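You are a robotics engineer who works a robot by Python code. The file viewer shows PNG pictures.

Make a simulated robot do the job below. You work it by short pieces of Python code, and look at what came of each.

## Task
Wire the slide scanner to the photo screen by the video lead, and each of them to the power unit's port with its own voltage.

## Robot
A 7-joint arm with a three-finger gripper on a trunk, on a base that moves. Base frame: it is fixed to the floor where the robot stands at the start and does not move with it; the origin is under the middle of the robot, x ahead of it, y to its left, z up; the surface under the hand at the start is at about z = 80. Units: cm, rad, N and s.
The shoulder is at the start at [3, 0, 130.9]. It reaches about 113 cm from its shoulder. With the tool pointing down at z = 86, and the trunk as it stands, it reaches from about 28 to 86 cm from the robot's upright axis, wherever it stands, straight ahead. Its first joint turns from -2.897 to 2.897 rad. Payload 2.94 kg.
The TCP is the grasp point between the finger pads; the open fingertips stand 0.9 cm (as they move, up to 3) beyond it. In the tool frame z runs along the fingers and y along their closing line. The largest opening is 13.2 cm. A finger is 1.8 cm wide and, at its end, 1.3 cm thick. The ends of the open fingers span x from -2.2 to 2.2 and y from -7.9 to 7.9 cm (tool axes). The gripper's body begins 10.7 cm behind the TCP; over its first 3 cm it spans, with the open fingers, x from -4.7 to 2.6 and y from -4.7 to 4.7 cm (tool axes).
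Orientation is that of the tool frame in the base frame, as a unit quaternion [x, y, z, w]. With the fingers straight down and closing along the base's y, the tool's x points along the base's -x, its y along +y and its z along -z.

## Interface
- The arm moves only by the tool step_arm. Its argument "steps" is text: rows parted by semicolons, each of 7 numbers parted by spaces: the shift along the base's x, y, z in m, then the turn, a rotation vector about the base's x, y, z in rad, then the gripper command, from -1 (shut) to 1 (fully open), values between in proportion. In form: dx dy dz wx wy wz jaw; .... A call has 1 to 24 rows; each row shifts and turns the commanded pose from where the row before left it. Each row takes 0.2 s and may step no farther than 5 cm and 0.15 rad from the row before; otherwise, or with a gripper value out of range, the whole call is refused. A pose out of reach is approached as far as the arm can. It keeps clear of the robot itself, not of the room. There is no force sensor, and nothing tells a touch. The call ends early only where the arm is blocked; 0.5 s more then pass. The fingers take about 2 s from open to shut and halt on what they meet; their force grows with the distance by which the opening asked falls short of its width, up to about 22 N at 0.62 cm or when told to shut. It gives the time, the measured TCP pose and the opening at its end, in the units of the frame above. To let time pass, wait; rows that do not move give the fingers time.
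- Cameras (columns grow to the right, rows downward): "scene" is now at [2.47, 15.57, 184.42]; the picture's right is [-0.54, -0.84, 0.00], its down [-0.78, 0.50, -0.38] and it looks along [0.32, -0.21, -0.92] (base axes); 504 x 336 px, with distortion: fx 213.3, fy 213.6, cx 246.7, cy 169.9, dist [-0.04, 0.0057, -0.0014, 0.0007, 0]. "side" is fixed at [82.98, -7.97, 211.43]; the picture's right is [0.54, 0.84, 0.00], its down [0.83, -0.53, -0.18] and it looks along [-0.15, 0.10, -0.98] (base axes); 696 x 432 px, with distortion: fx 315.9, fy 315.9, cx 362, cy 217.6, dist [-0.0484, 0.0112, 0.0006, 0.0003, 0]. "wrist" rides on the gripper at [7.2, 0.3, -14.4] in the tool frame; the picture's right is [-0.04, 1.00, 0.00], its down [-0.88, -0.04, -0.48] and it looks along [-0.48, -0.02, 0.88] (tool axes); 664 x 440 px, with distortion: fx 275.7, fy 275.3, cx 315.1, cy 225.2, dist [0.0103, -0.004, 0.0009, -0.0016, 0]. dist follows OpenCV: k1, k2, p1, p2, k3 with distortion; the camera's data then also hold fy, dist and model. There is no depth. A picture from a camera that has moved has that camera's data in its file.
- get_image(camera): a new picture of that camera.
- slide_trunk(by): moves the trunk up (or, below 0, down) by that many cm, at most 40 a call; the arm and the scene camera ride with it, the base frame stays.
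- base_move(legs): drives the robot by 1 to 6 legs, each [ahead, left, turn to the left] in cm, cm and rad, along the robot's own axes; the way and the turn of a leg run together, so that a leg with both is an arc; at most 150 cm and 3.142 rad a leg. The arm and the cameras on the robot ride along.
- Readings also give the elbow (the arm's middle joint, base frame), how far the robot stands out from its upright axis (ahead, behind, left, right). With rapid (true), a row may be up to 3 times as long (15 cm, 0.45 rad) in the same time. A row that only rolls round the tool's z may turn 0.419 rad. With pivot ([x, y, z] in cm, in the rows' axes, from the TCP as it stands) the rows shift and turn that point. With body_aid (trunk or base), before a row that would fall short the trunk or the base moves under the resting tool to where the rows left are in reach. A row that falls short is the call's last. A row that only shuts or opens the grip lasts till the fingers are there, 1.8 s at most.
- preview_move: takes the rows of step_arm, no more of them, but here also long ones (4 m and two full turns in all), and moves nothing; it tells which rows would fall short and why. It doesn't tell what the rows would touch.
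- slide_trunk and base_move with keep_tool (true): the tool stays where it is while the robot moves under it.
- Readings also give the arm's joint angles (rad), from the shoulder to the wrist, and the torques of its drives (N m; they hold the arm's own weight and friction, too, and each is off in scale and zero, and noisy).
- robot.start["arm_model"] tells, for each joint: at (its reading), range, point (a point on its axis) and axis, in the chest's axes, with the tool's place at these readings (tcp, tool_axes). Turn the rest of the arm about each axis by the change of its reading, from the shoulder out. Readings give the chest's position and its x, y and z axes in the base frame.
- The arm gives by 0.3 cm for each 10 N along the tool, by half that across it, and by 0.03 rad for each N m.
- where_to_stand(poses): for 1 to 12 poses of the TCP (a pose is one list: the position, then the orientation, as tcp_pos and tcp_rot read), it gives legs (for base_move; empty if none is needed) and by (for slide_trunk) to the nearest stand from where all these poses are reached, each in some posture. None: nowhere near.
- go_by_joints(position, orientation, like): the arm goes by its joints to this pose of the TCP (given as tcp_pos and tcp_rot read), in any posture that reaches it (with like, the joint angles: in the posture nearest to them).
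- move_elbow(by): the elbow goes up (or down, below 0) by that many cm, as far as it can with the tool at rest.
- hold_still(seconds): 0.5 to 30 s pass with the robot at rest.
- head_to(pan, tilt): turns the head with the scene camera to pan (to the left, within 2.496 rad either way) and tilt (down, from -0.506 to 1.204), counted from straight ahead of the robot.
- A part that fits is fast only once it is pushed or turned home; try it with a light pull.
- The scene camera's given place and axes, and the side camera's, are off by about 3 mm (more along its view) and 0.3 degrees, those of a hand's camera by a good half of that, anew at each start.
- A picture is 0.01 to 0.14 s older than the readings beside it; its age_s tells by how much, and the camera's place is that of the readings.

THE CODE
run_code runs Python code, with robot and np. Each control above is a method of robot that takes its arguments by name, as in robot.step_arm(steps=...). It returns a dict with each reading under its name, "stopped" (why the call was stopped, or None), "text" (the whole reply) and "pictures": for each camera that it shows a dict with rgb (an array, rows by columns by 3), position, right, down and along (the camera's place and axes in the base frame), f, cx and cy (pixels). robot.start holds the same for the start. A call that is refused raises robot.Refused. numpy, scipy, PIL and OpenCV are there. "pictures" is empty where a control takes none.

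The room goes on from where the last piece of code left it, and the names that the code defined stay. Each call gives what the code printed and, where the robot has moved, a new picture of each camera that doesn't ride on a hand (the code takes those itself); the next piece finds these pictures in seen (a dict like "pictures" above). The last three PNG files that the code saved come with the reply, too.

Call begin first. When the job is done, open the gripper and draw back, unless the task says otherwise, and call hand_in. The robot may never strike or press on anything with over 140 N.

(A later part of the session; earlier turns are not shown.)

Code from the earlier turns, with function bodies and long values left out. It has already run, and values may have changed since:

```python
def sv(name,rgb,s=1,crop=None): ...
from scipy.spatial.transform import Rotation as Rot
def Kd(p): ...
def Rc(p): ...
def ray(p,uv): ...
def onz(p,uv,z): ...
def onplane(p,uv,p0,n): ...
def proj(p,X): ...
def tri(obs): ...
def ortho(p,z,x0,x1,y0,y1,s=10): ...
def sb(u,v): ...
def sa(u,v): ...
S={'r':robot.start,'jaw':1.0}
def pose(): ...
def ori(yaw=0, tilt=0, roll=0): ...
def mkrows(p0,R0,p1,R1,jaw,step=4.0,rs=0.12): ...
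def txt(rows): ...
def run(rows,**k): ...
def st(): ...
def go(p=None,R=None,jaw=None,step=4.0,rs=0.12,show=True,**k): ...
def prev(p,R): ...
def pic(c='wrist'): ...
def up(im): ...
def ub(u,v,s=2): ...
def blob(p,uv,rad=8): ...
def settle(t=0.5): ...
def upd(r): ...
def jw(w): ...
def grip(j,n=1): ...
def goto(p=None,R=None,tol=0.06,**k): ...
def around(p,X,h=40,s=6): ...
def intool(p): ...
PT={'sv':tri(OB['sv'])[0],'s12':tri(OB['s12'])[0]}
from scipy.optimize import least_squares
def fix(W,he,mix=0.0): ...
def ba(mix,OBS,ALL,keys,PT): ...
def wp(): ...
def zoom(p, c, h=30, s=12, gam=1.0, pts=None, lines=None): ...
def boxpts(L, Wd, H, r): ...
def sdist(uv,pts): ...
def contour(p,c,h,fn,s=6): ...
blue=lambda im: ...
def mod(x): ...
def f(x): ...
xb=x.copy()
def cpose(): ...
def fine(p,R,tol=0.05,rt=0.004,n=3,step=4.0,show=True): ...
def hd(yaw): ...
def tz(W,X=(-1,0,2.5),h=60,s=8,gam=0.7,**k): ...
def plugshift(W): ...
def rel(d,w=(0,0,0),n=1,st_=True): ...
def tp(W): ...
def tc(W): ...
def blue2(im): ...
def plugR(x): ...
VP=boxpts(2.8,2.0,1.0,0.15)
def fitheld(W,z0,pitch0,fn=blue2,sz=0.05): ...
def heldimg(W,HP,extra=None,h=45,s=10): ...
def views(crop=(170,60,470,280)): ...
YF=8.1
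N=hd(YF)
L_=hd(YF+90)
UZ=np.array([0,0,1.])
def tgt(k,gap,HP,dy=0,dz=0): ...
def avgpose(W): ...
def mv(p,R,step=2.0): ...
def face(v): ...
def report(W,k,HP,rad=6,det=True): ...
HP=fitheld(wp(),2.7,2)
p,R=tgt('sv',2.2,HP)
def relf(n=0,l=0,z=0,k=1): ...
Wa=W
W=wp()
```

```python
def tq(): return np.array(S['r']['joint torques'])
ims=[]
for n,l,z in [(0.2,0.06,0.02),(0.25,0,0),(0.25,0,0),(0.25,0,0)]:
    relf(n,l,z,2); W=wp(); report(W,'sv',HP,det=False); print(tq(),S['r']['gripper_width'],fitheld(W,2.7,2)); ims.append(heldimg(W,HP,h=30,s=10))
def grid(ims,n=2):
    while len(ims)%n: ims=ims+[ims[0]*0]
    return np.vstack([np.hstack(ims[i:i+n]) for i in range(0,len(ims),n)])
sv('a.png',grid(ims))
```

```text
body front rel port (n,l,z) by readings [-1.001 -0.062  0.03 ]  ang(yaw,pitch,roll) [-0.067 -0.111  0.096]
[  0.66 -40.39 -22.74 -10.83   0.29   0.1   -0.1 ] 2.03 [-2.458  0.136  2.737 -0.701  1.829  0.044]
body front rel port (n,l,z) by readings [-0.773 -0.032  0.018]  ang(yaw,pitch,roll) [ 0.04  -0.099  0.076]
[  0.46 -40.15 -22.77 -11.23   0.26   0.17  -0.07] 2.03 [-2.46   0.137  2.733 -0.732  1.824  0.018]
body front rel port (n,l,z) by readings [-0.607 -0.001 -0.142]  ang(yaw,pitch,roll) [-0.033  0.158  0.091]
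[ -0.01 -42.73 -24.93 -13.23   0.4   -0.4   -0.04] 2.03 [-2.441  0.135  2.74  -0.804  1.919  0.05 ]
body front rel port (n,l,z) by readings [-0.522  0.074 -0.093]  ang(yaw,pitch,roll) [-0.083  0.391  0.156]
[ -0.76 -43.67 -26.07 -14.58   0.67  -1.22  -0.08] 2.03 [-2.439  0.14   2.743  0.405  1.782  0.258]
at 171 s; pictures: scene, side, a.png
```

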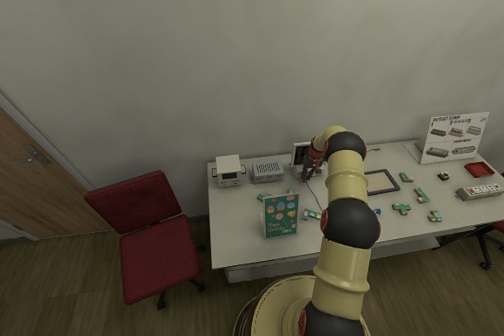

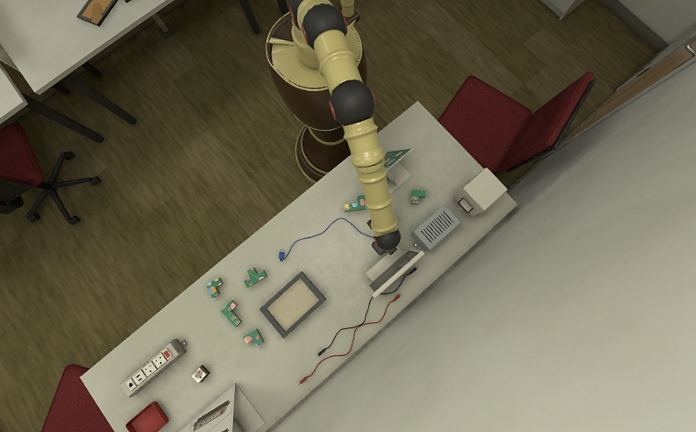

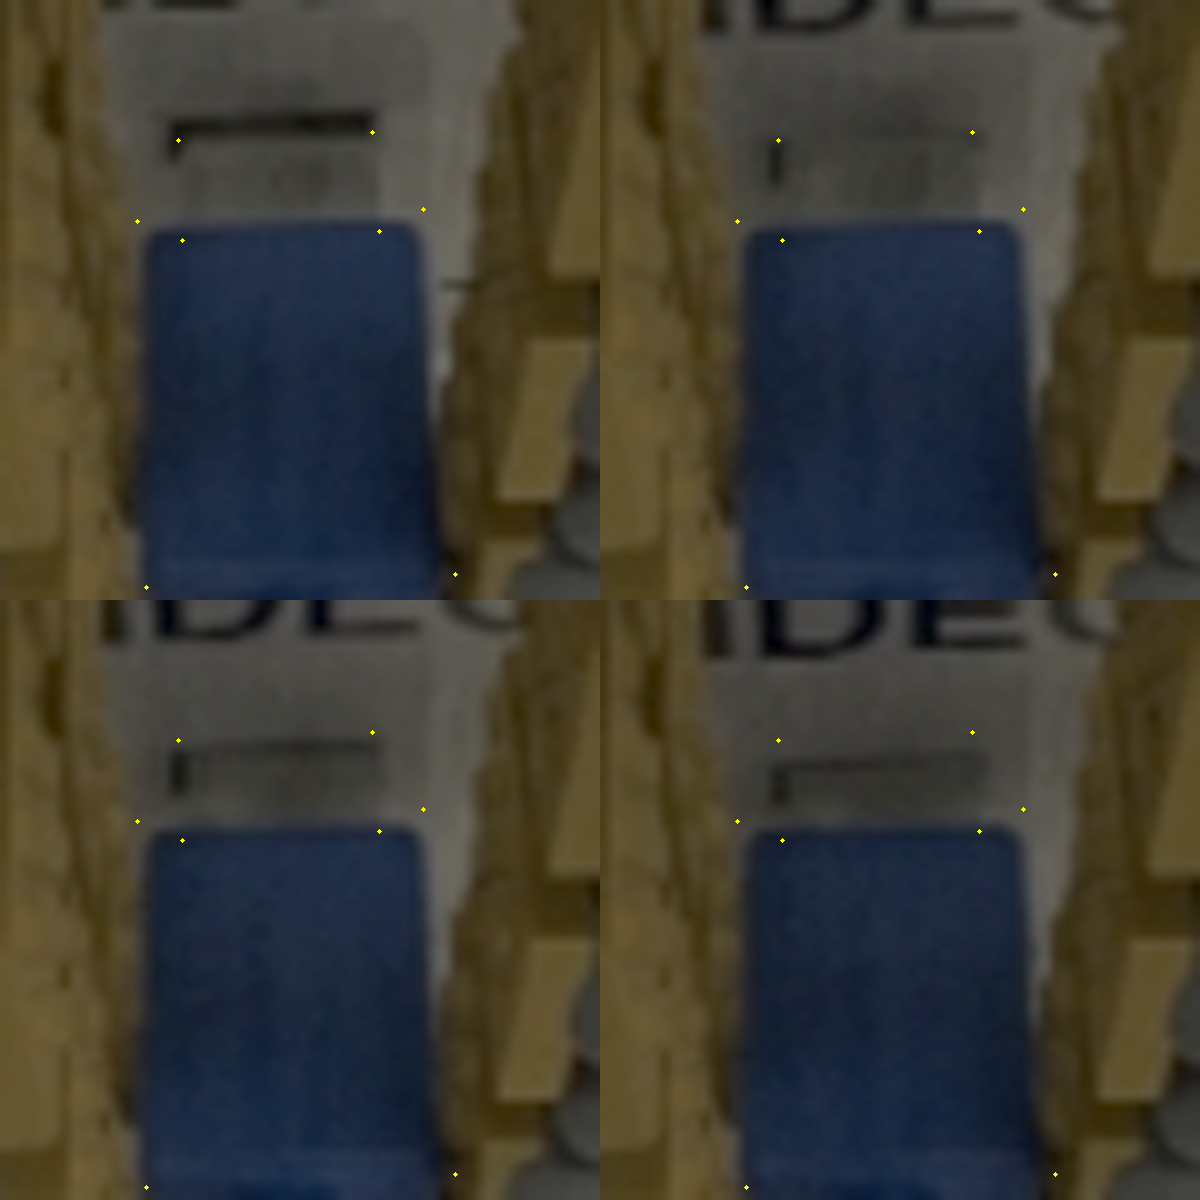

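```python
AM=robot.start['arm_model']
def jac(tip=(-2.4,0,2.7)):
    r=S['r']; q=np.array(r['joint angles'])-np.array(AM['at'])
    pts=np.array(AM['point'],float); ax=np.array(AM['axis'],float); T=np.array(AM['tcp'],float)+np.array(AM['tool_axes']).T@np.array(tip)
    for i in range(7):
        R=Rot.from_rotvec(ax[i]/np.linalg.norm(ax[i])*q[i])
        if i<6: pts[i+1:]=R.apply(pts[i+1:]-pts[i])+pts[i]; ax[i+1:]=R.apply(ax[i+1:])
        T=R.apply(T-pts[i])+pts[i]
    C=np.array(r['chest axes']).T
    return np.array([C@np.cross(ax[i],T-pts[i])/100 for i in range(7)])
WT=1/np.array([0.5,1,1,0.8,0.15,0.15,0.1])
def force(t0):
    J=jac(); return face(np.linalg.lstsq(J*WT[:,None],(tq()-t0)*WT,rcond=None)[0])
T0=np.array([0.56,-40.27,-22.75,-11.0,0.27,0.13,-0.08])
print('push force',force(T0))
ims=[]
for n,l,z in [(0.2,0.02,0),(0.2,0,0),(0.2,0,0)]:
    relf(n,l,z,2); W=wp(); report(W,'sv',HP,det=False); F=force(T0); print('F',F,S['r']['gripper_width'],fitheld(W,2.7,2)); ims.append(heldimg(W,HP,h=30,s=10))
    if F[0]>14: break
sv('a.png',grid(ims))
```

```text
push force [4.833 0.075 1.906]
body front rel port (n,l,z) by readings [-0.39   0.068 -0.093]  ang(yaw,pitch,roll) [-0.108  0.487  0.152]
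F [ 6.688 -0.279  1.734] 2.03 [-2.44   0.134  2.742  0.269  1.752  0.3  ]
body front rel port (n,l,z) by readings [-0.331 -0.04  -0.056]  ang(yaw,pitch,roll) [0.11  0.409 0.114]
F [ 8.968 -2.306 -1.262] 2.03 [-2.444  0.142  2.743  0.414  1.759  0.275]
body front rel port (n,l,z) by readings [-0.211  0.06  -0.13 ]  ang(yaw,pitch,roll) [-0.133  0.627  0.154]
F [11.877 -0.744 -0.801] 2.03 [-2.445  0.137  2.742  0.373  1.784  0.278]
at 175 s; pictures: scene, side, a.png
```

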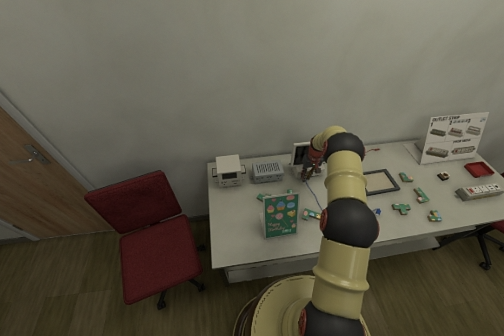

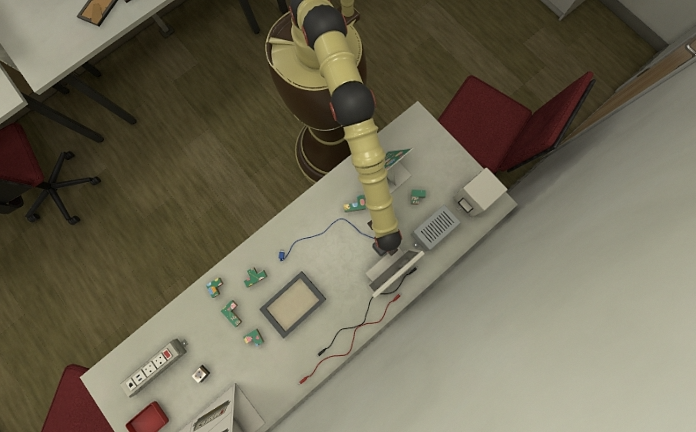

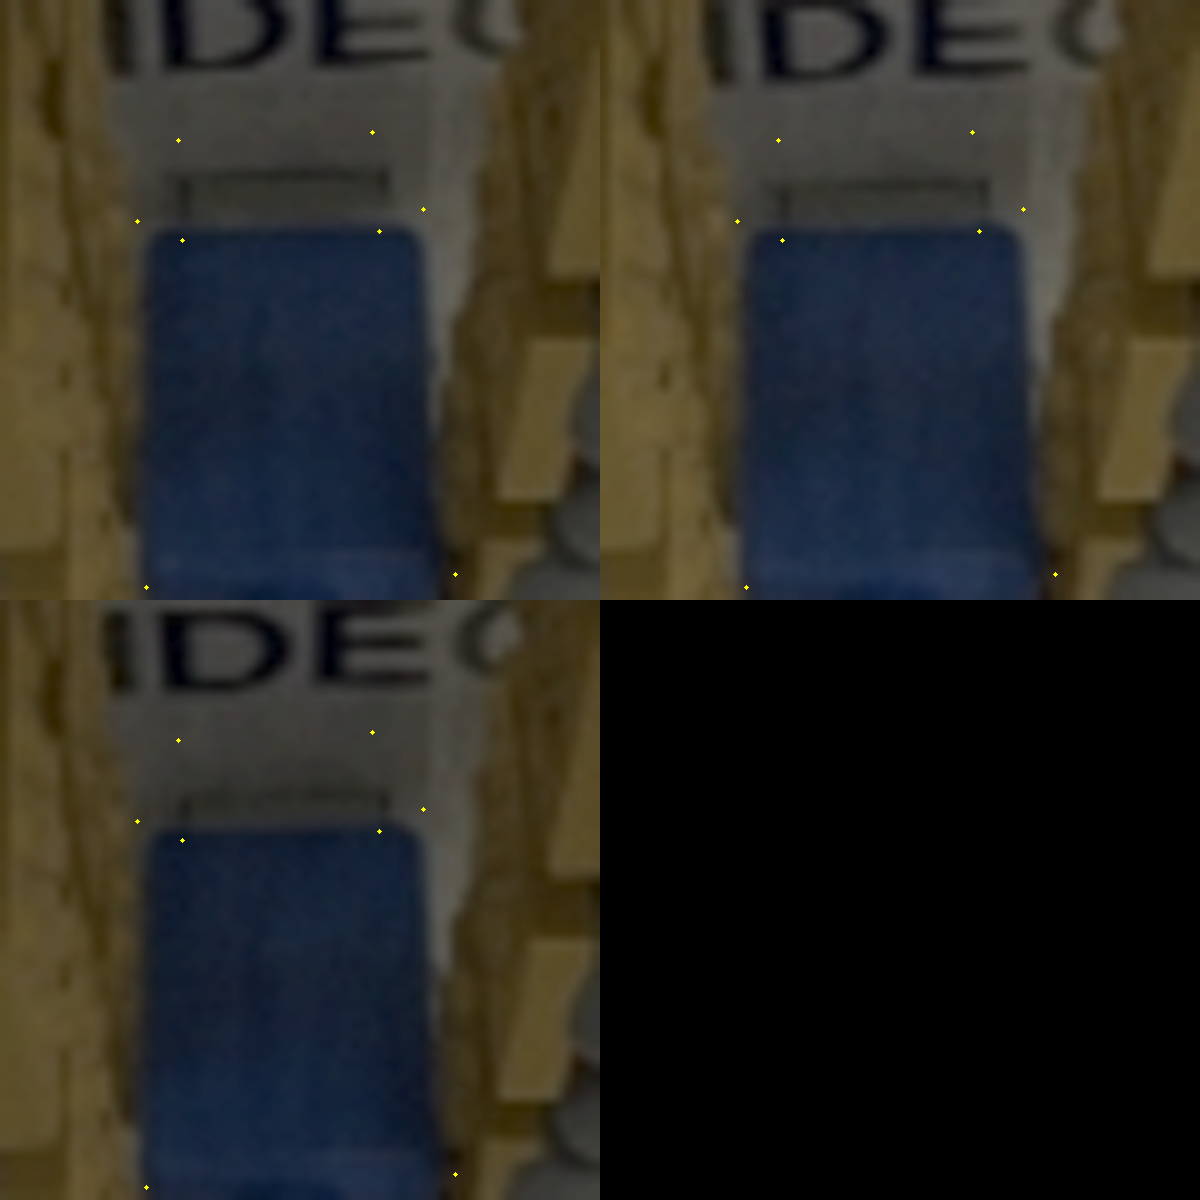

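```python
ims=[]
for n,l,z in [(0.2,0,0)]*4:
    relf(n,l,z,2); W=wp(); report(W,'sv',HP,det=False); F=force(T0); print('F',F,S['r']['gripper_width'],fitheld(W,2.7,2)); ims.append(heldimg(W,HP,h=30,s=10))
    if F[0]>20: break
sv('a.png',grid(ims))
```

```text
body front rel port (n,l,z) by readings [ 0.162  0.093 -0.11 ]  ang(yaw,pitch,roll) [0.01  0.498 0.187]
F [ 9.724 -0.356  0.288] 2.03 [-2.434  0.134  2.736  0.549  1.811  0.217]
body front rel port (n,l,z) by readings [ 0.173  0.064 -0.065]  ang(yaw,pitch,roll) [-0.101  0.725  0.179]
F [12.645 -0.267 -0.425] 2.03 [-2.439  0.13   2.734  0.397  1.748  0.2  ]
body front rel port (n,l,z) by readings [ 0.174 -0.005 -0.215]  ang(yaw,pitch,roll) [0.012 0.949 0.373]
F [17.01  -0.771 -1.452] 2.03 [-2.45   0.129  2.725 -1.184  1.759  0.083]
body front rel port (n,l,z) by readings [ 0.241 -0.048 -0.166]  ang(yaw,pitch,roll) [0.126 1.158 0.257]
F [19.899 -0.76  -1.979] 2.03 [-2.445  0.129  2.722 -1.33   1.752 -0.087]
at 179 s; pictures: scene, side, a.png
```

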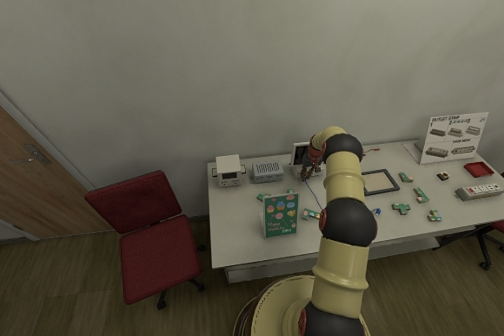

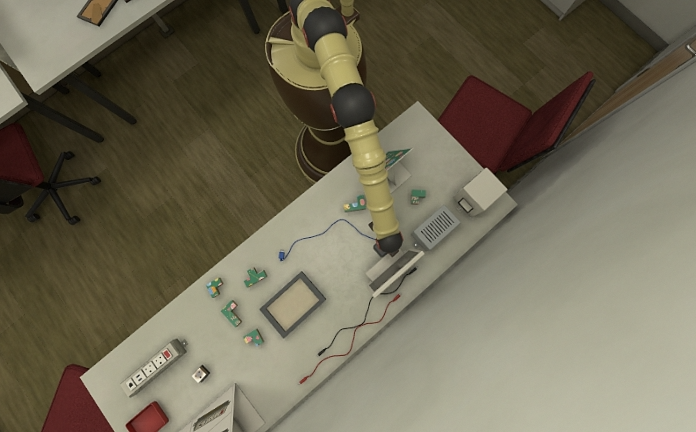

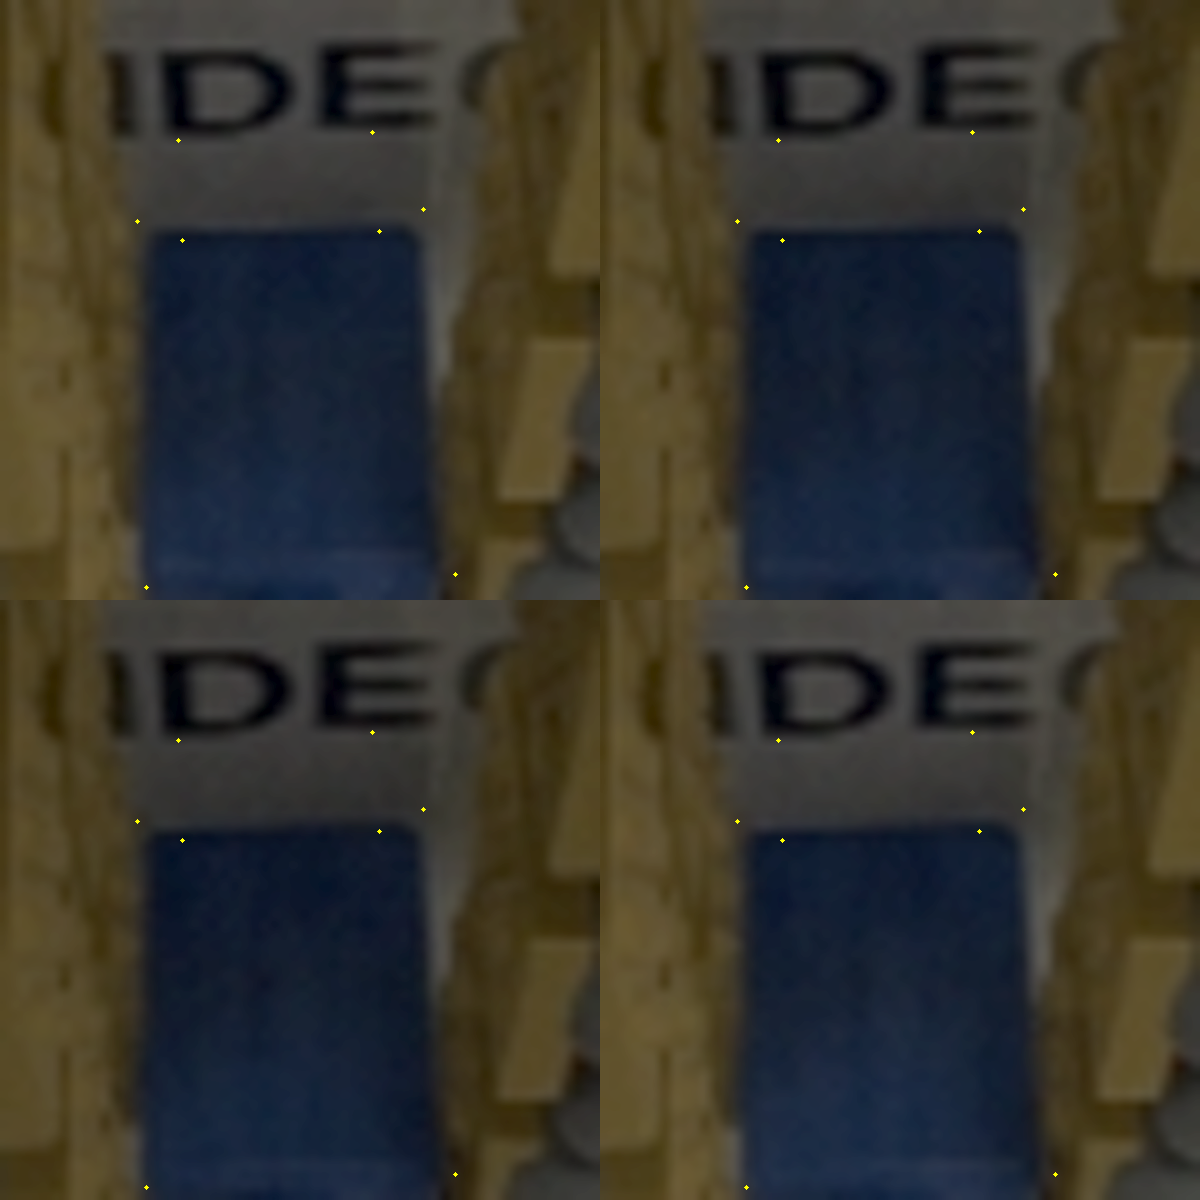

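```python
ims=[]
for n in [-0.5,-0.45,-0.2,-0.2]:
    relf(n,0,0,2); W=wp(); report(W,'sv',HP,det=False); F=force(T0); print('F',F); ims.append(heldimg(W,HP,h=30,s=10))
    if F[0]<-2.5: break
sv('a.png',grid(ims))
```

```text
body front rel port (n,l,z) by readings [ 0.239 -0.056 -0.182]  ang(yaw,pitch,roll) [0.22  0.771 0.221]
F [11.125 -2.011  0.261]
body front rel port (n,l,z) by readings [ 0.246 -0.035 -0.165]  ang(yaw,pitch,roll) [0.135 0.176 0.055]
F [ 1.482 -1.874  3.72 ]
body front rel port (n,l,z) by readings [ 0.227  0.042 -0.183]  ang(yaw,pitch,roll) [ 0.143 -0.093  0.13 ]
F [-4.158 -2.232  6.697]
at 183 s; pictures: scene, side, a.png
```

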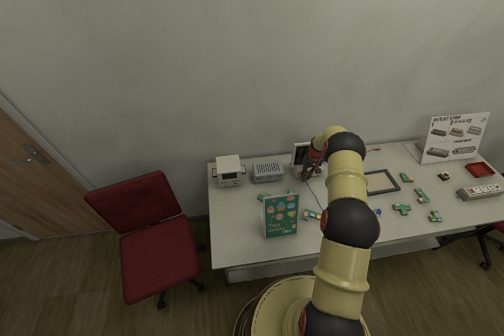

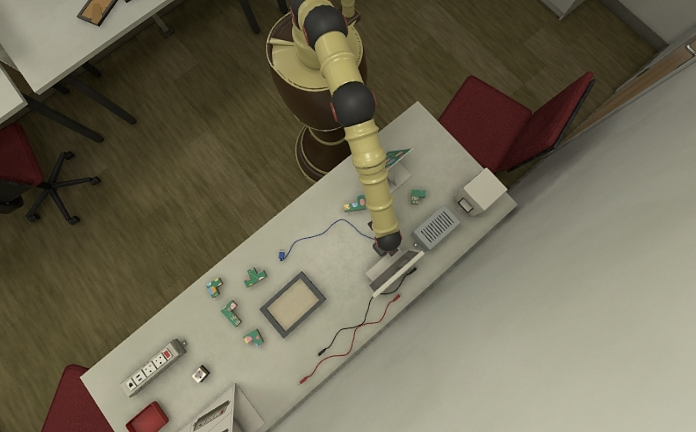

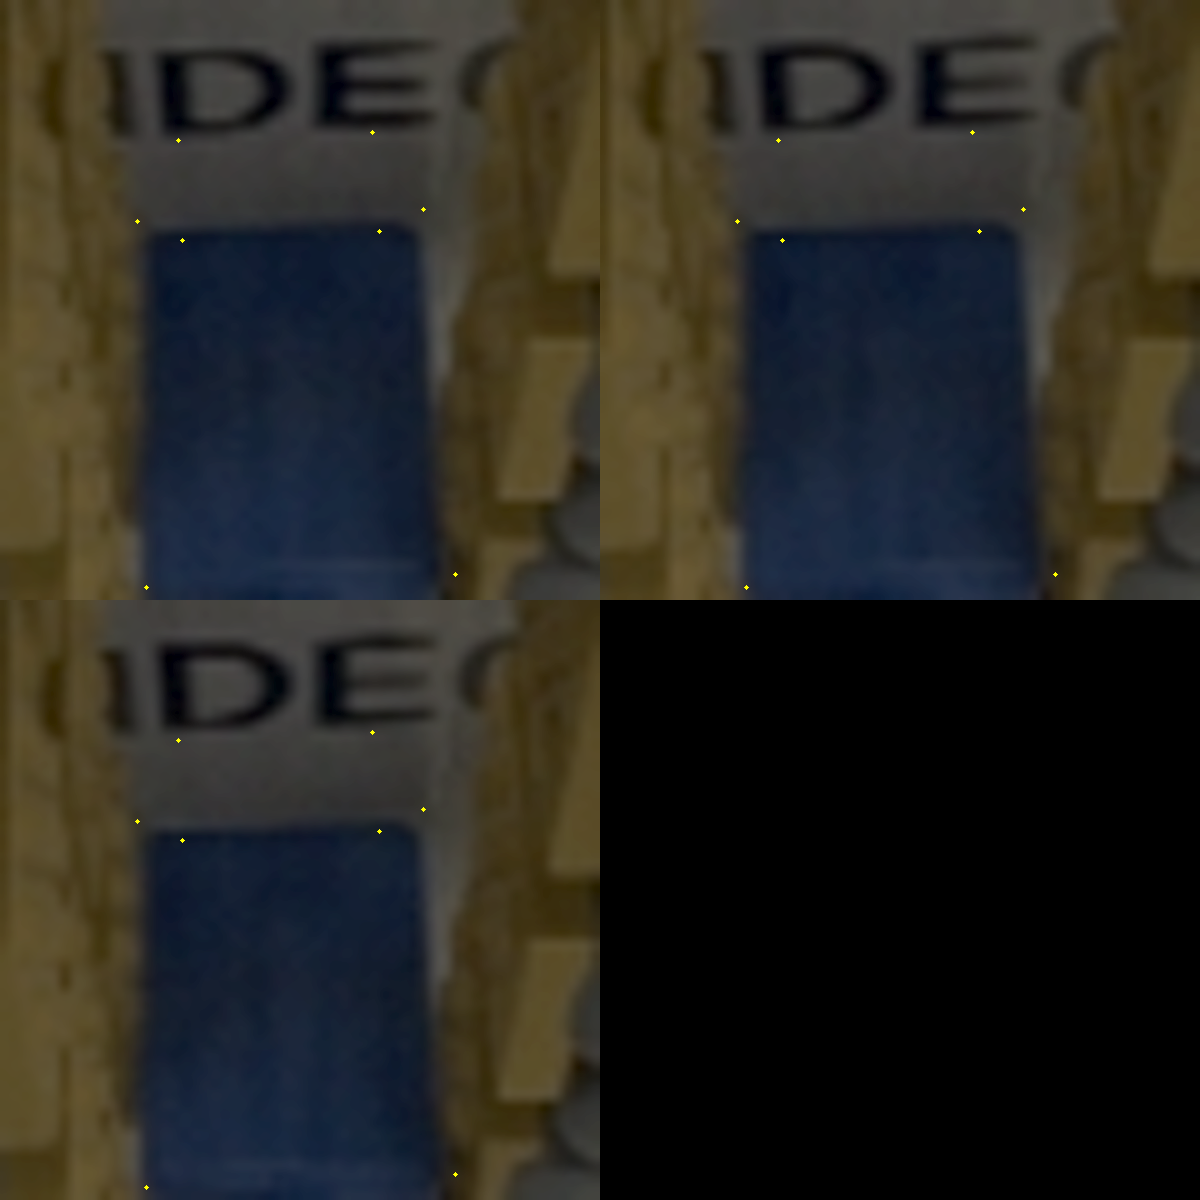

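```python
relf(0.25,0,-0.1,1)
grip(jw(4.0),2)
relf(-0.3,0,0,1); relf(-1,0,6,3)
go([70,2,92],ori(8,12)); grip(1,1); Wa=wp()
go([64,-22,100],ori(40,0))
prev([57,-31,92],ori(130,0))
sv('a.png',up(Wa['rgb']),2)
W=wp(); sv('b.png',up(W['rgb']),2)
```

```text
width 3.98
t 188.8 tcp [69.92  2.14 92.14] yaw/tilt/roll [ 7.839 12.31  -0.038] w 3.98 q [0.482, 0.604, 0.609, 1.351, 0.251, 0.393, -0.695] elbow [38.96, 10.01, 151.15] base [3.14, 21.61, 0.151] trunk [-35.2, 18.8]
width 13.15
t 192.8 tcp [ 63.79 -21.89 100.  ] yaw/tilt/roll [40.241  0.089  0.577] w 13.15 q [0.794, 0.749, 0.414, 1.091, 0.005, 0.89, -1.354] elbow [35.71, -0.95, 150.15] base [3.14, 21.61, 0.151] trunk [-35.2, 18.8]
would fall short: row 2 (row 2: joint 7 at its end (1 is at the shoulder); short by 0.5 cm and 0.052 rad; no clear posture reaches the last pose from here; it does with the base -10.0 cm ahead and 0.0 to the left; it does with the tool turned by [0.175, -0.209, 0.0] rad about the base axes; with body_aid the robot looks for a place from which the rows are in reach)
at 193 s; pictures: scene, side, a.png, b.png
```

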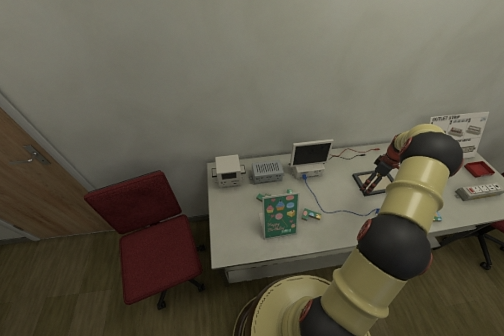

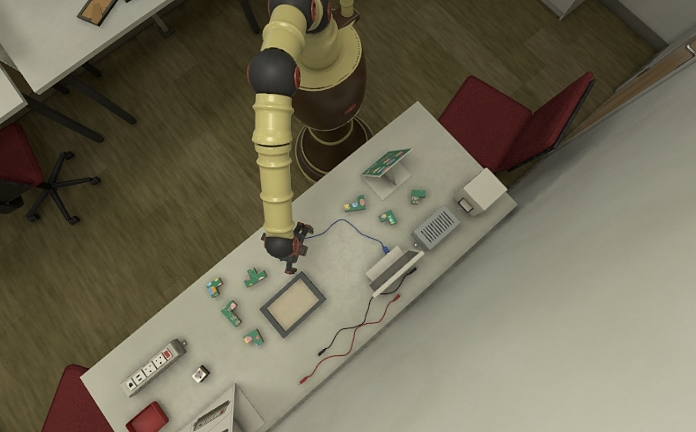

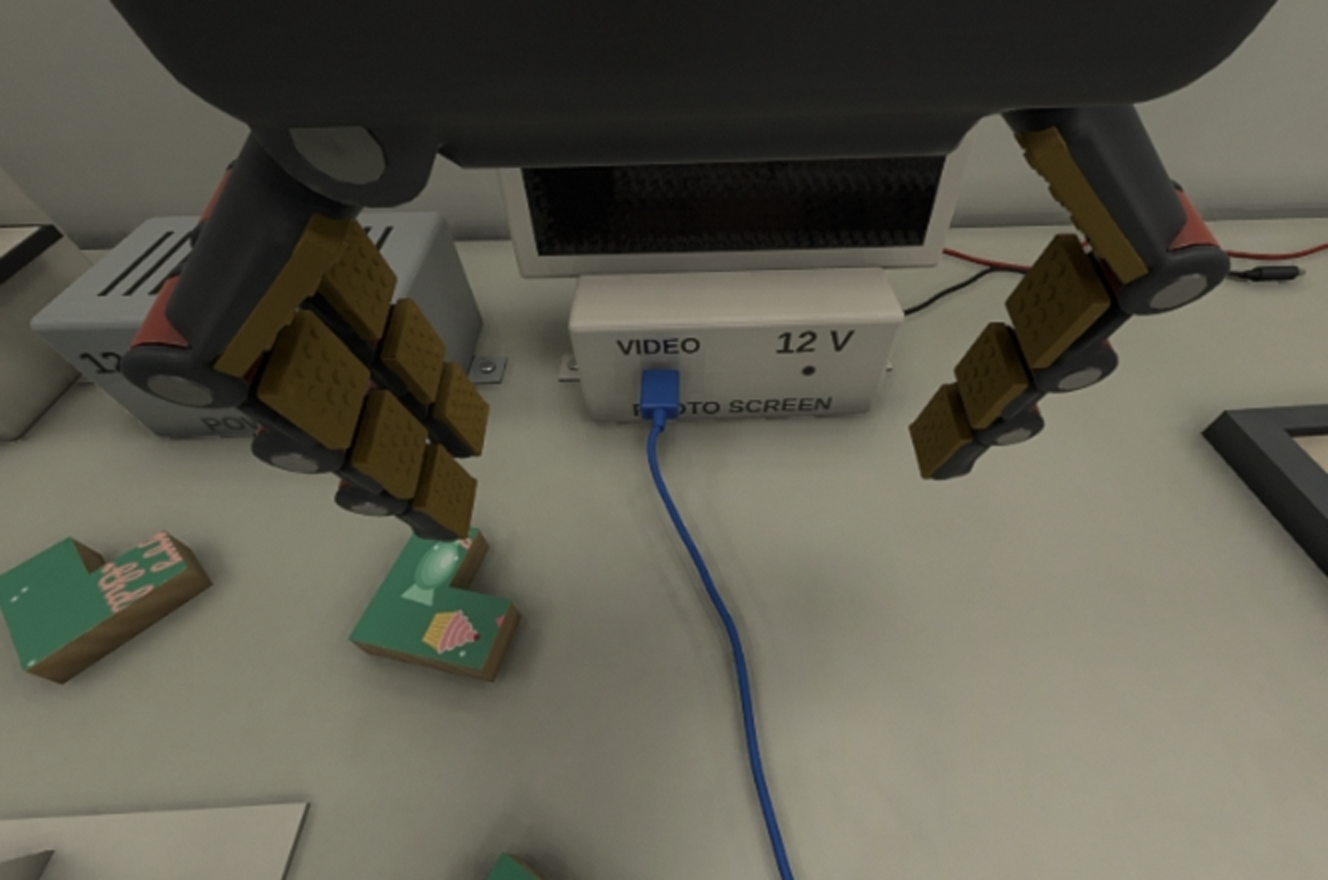

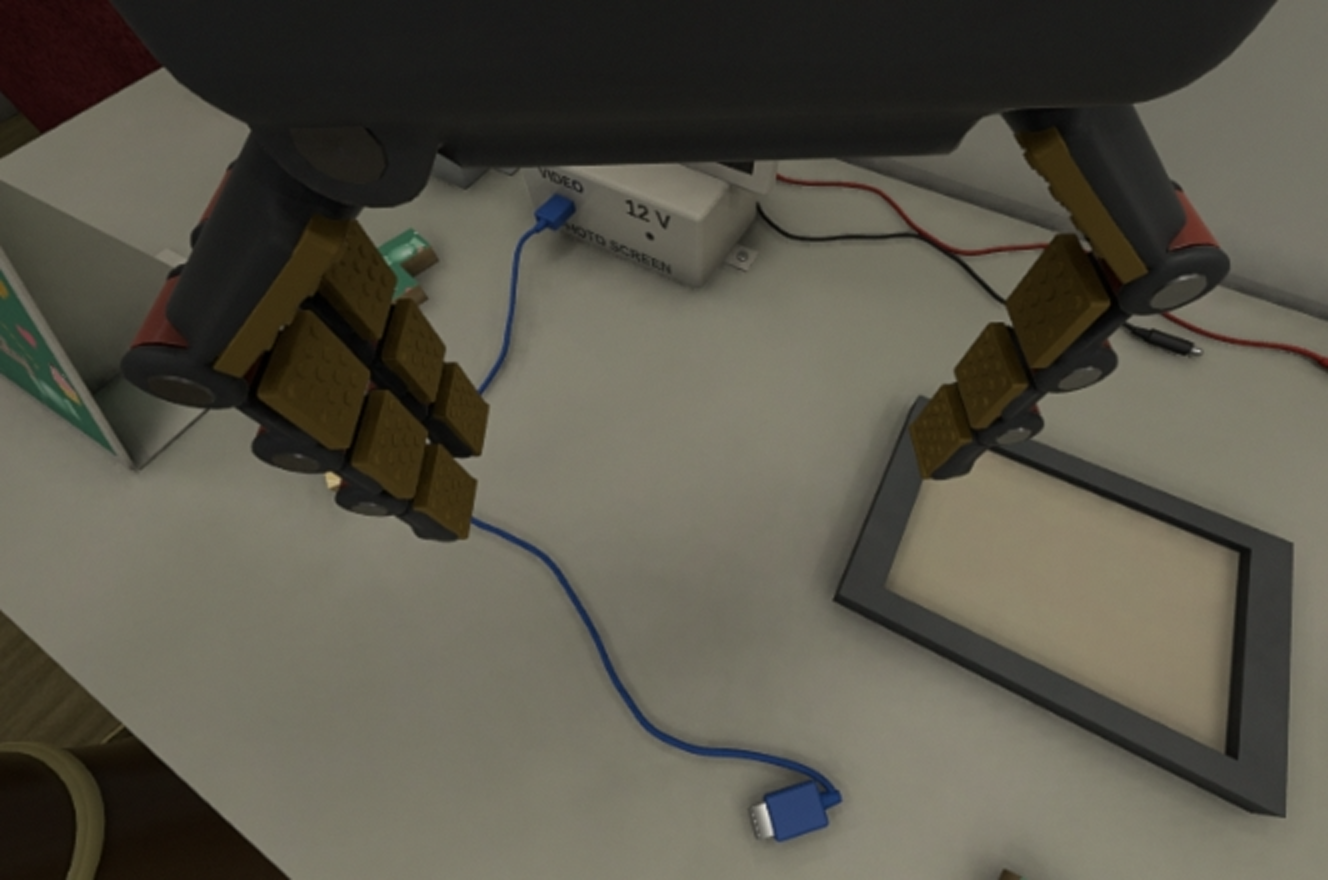

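```python
go([59,-30,98],ori(-80,0))
go([59.5,-32.5,92],ori(-190,0)); settle()
W=wp(); sv('a.png',up(W['rgb']),2)
xb[4:]=[2.8,2.0,1.0]; xb[2]=80.40
def fitplug(Ws,X0,yaw0,fn=blue,z=80.40,h=34):
    cs=[contour(W,proj(W,np.array([X0[0],X0[1],z])-hd(yaw0)*1.4)[0],h,fn) for W in Ws]
    def g(y): return np.concatenate([sdist(proj(W,Rot.from_euler('z',y[2],degrees=True).apply(VP)+[y[0],y[1],z]),c) for W,c in zip(Ws,cs)])
    y=np.array([X0[0],X0[1],yaw0],float)
    for fs in (0.5,0.25): y=least_squares(g,y,loss='cauchy',f_scale=fs).x
    return np.array([y[0],y[1],z]),y[2],np.median(np.abs(g(y)))
```

```text
t 196.8 tcp [ 59.18 -30.23  98.02] yaw/tilt/roll [-80.344  -0.202  -0.471] w 13.15 q [0.918, 0.826, 0.393, 1.021, -0.005, 0.902, 0.634] elbow [33.46, -5.27, 147.55] base [3.14, 21.61, 0.151] trunk [-35.2, 18.8]
t 200.5 tcp [ 59.46 -32.38  91.94] yaw/tilt/roll [170.016   0.094   0.238] w 13.15 q [0.935, 0.96, 0.38, 0.927, -0.007, 0.867, 2.531] elbow [34.91, -7.46, 142.69] base [3.14, 21.61, 0.151] trunk [-35.2, 18.8]
at 201 s; pictures: scene, side, a.png
```

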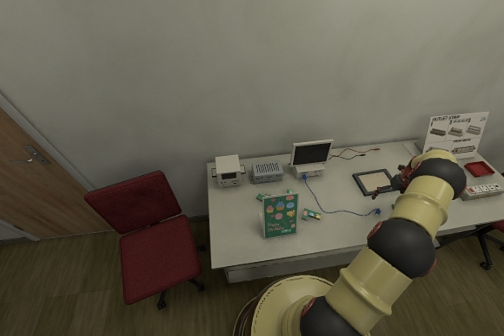

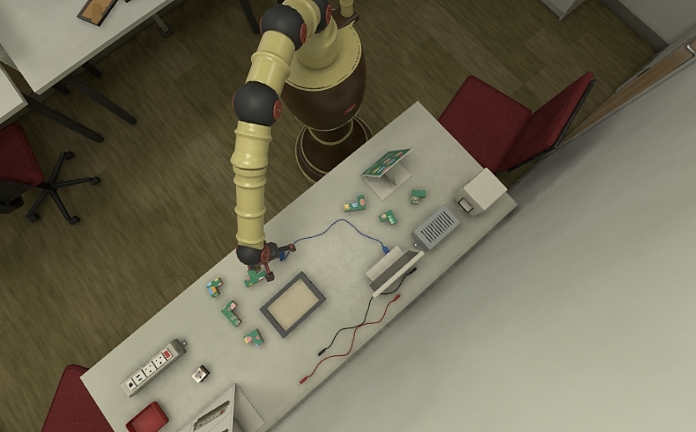

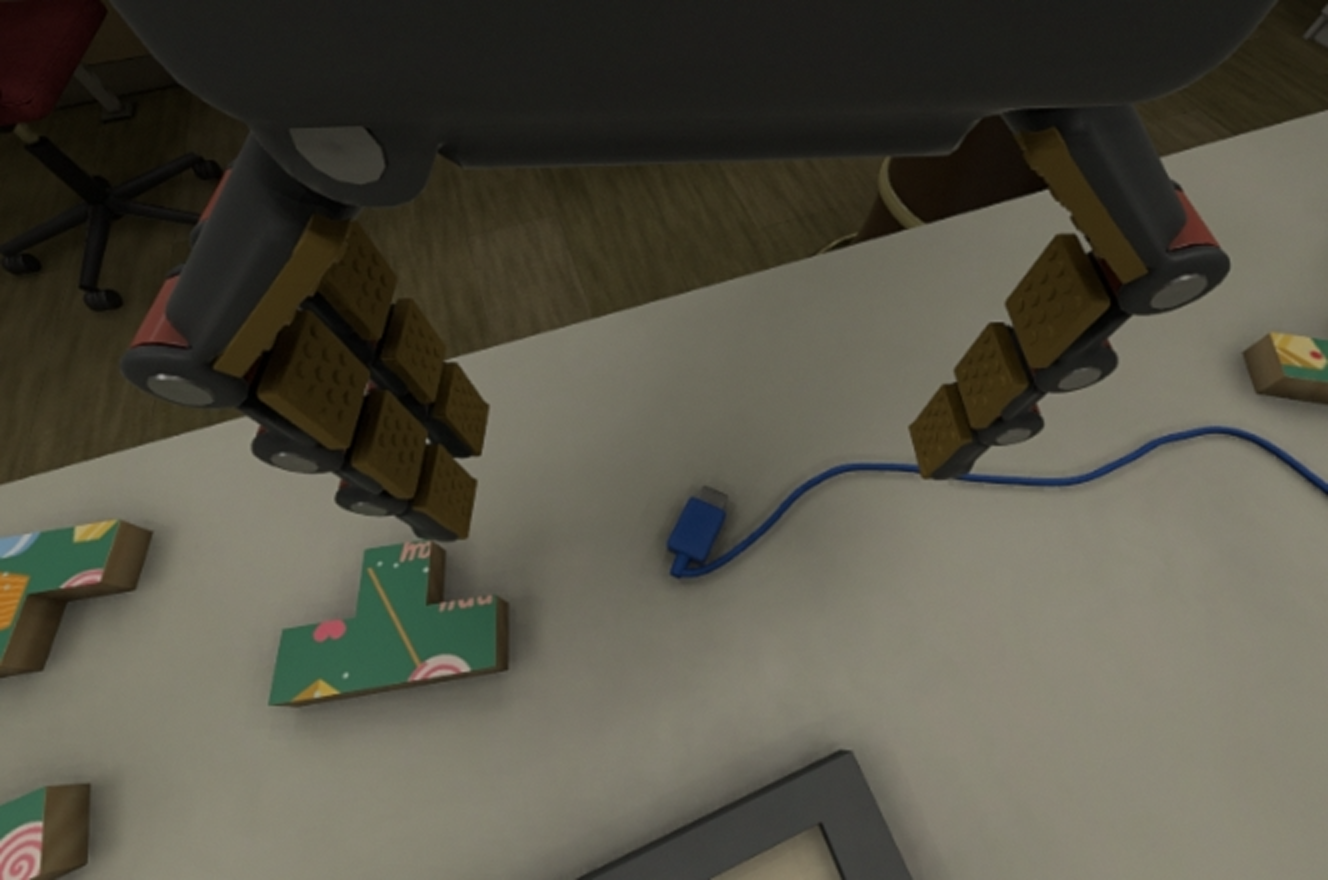

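```python
cp=[onz(W,ub(*q),80.1) for q in [(680,574),(720,562),(760,535),(800,492),(850,468),(900,467),(1000,481),(1070,482),(1200,431)]]
print(np.array(cp))
c=(cp[4]+cp[5])/2; d=cp[4]-cp[5]; yw=np.degrees(np.arctan2(d[1],d[0])); print(c,yw)
Rg=ori(yw,0)
go(c+[0,0,7],Rg); grip(jw(2.0),2)
W=mv(c+[0,0,4],Rg); sv('a.png',tz(W))
```

```text
[[ 60.057 -33.409  80.1  ]
 [ 59.897 -31.418  80.1  ]
 [ 59.008 -29.191  80.1  ]
 [ 57.248 -26.6    80.1  ]
 [ 56.508 -23.661  80.1  ]
 [ 57.004 -21.109  80.1  ]
 [ 58.827 -16.444  80.1  ]
 [ 59.627 -13.02   80.1  ]
 [ 58.394  -4.798  80.1  ]]
[ 56.756 -22.385  80.1  ] -100.99851795363554
t 204.0 tcp [ 56.67 -22.4   87.21] yaw/tilt/roll [-100.712    0.338   -0.131] w 13.15 q [0.862, 0.803, 0.543, 1.161, -0.007, 0.632, 1.045] elbow [35.33, -3.9, 145.22] base [3.14, 21.61, 0.151] trunk [-35.2, 18.8]
width 1.98
at 208 s; pictures: scene, side, a.png
```

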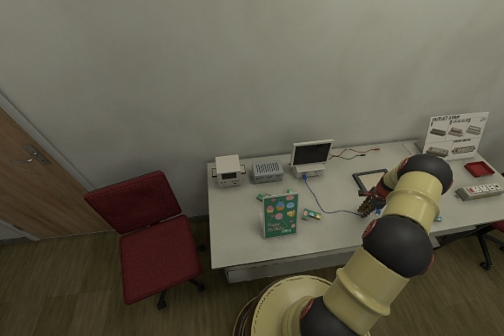

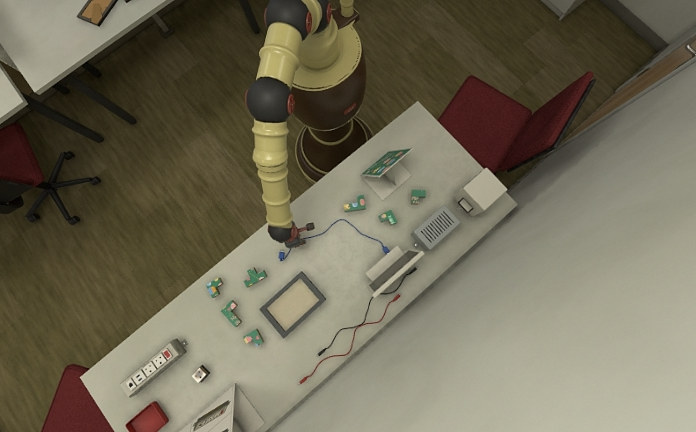

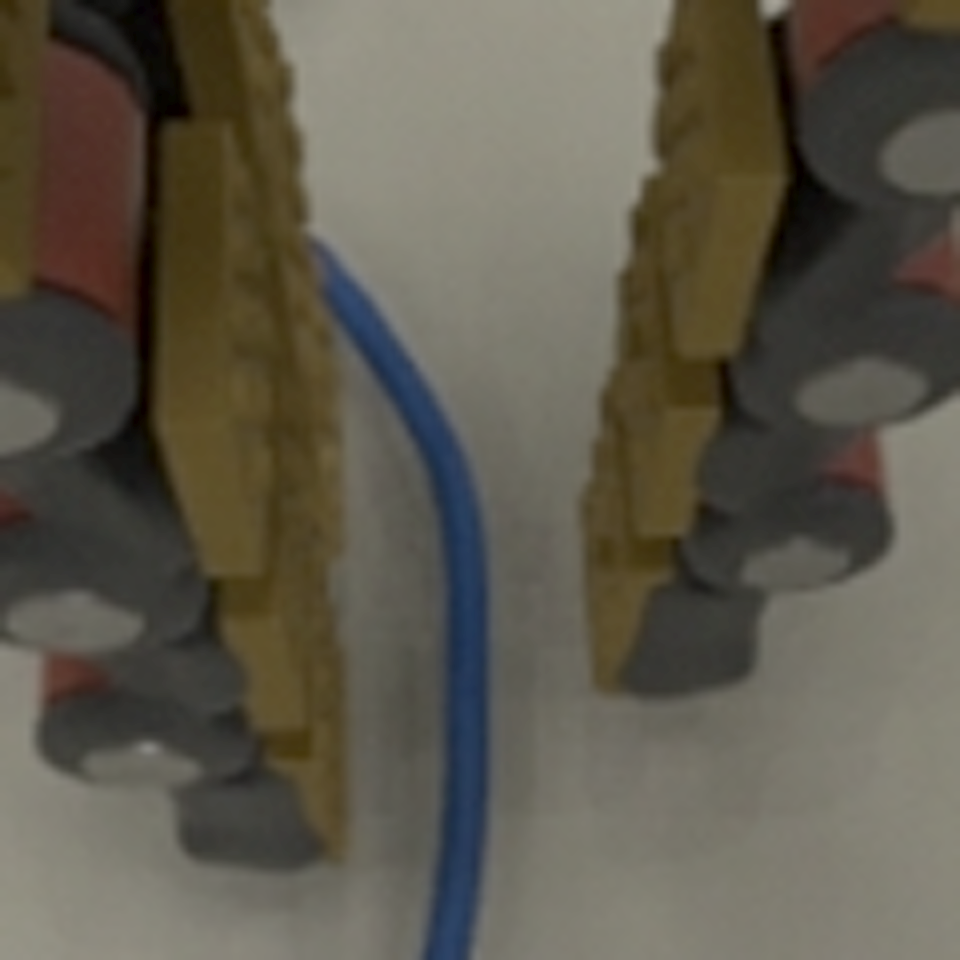

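```python
T1=tq()
for dz in (-0.8,-0.3,-0.15):
    rel([0,0,dz]); W=wp(); print(avgpose(W)[0],force(T1))
grip(-1,2); Wa=wp()
rel([0,0,0.6]); 
p0,R0=avgpose(wp())
go(p0+[6.5,4.5,0],ori(-112,0),step=1); settle()
W=wp(); sv('a.png',tz(Wa)); sv('b.png',up(W['rgb']),2)
```

```text
[ 56.752 -22.487  83.317] [-0.186  0.248  0.519]
[ 56.595 -22.378  83.059] [-0.208  0.196  0.057]
[ 56.579 -22.44   82.924] [ 0.059 -0.468 -2.434]
width 0.33
t 216.4 tcp [ 63.2  -17.95  83.29] yaw/tilt/roll [-112.016   -0.002   -0.413] w 0.33 q [0.752, 0.934, 0.504, 1.047, 0.0, 0.658, 1.349] elbow [39.7, -1.54, 140.75] base [3.14, 21.61, 0.151] trunk [-35.2, 18.8]
at 217 s; pictures: scene, side, a.png, b.png
```

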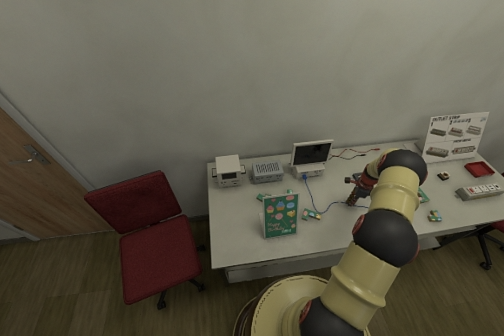

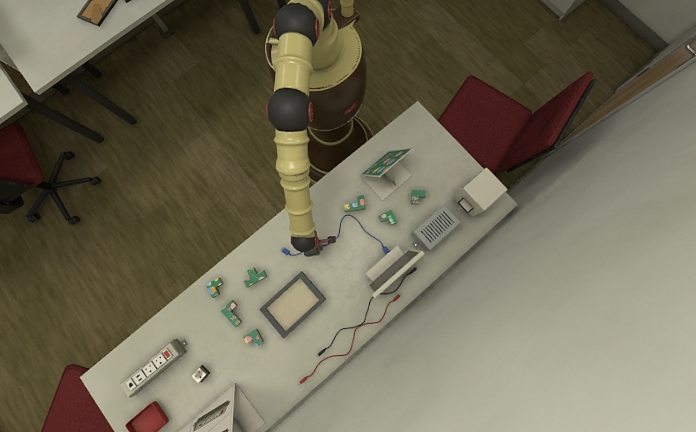

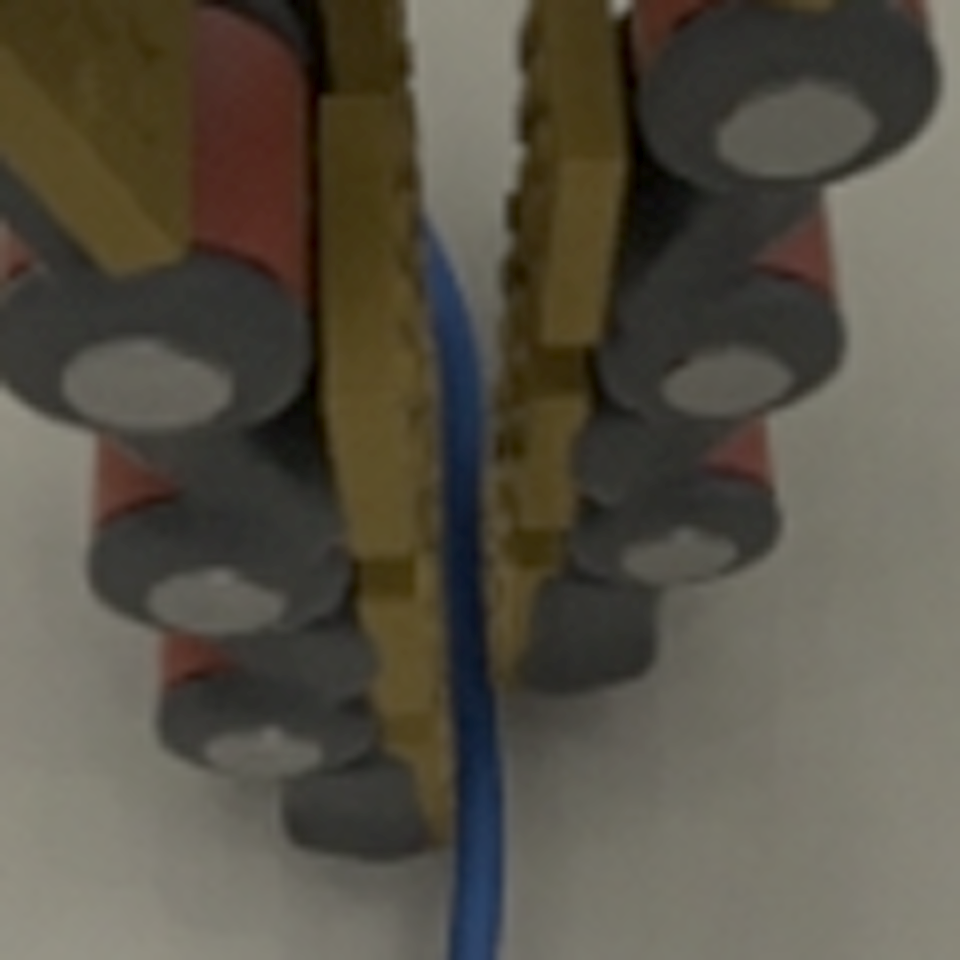

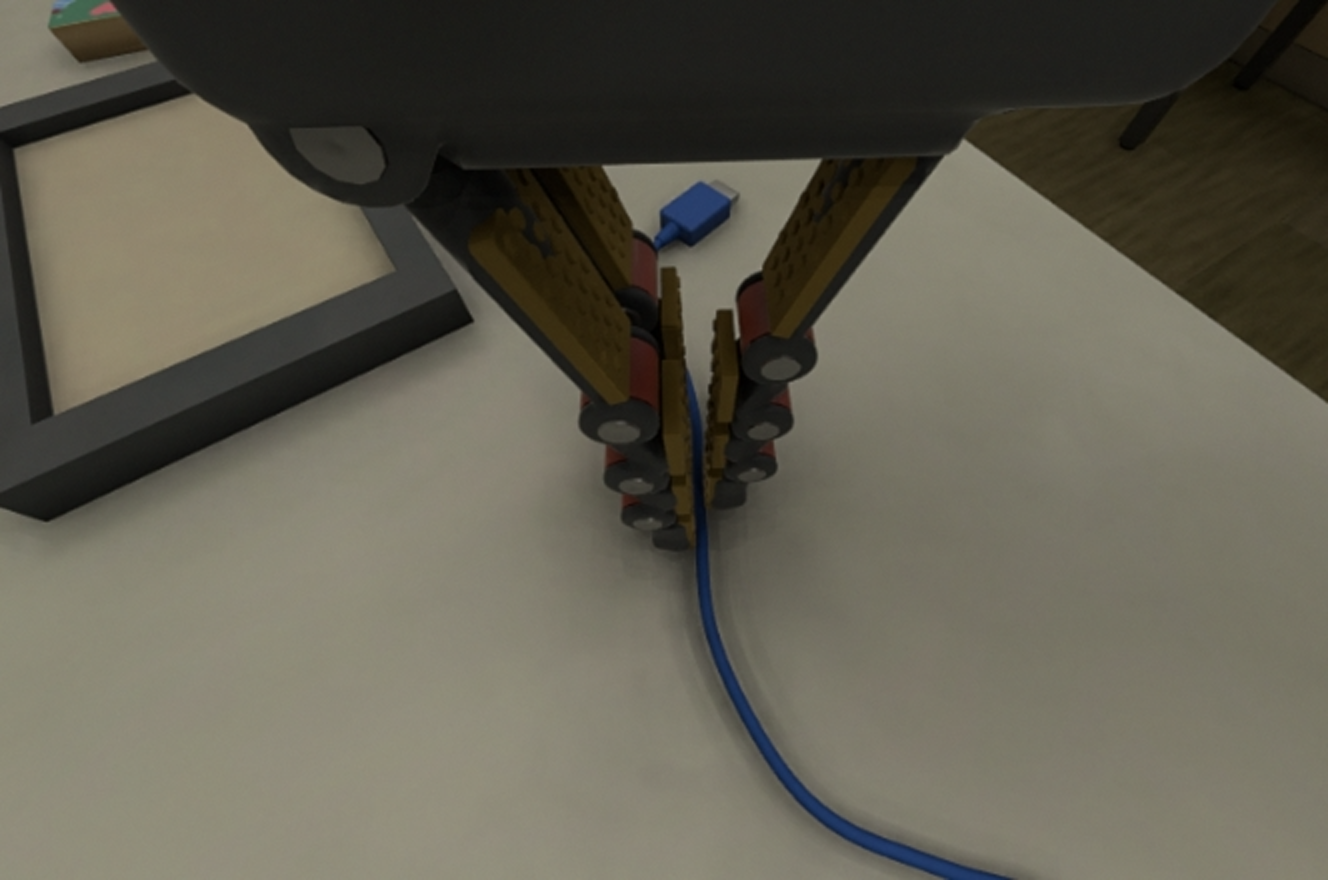

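```python
X0=onz(W,ub(716,198),80.6); X1=onz(W,ub(678,226),80.6); yw=np.degrees(np.arctan2(*(X0-X1)[1::-1])); print(X0,yw)
grip(jw(2.0),1); rel([0,0,5],n=2); grip(jw(4.0),1)
go(X0-hd(yw)*2.3+[0,0,6],ori(yw,2)); settle()
W=wp(); X,yw,res=fitplug([W],X0,yw); print(X,yw,res)
sv('a.png',tz(W,X=(-1,0,5)))
```

```text
[ 56.54  -30.337  80.6  ] -157.53370135816064
width 2.03
width 4.04
t 224.4 tcp [ 58.79 -29.27  86.37] yaw/tilt/roll [-157.85     1.775    0.12 ] w 4.04 q [0.904, 0.981, 0.435, 0.958, -0.04, 0.773, 2.026] elbow [36.17, -6.87, 140.58] base [3.14, 21.61, 0.151] trunk [-35.2, 18.8]
[ 56.616 -30.544  80.4  ] -176.8182424733789 0.6092321438133813
at 225 s; pictures: scene, side, a.png
```

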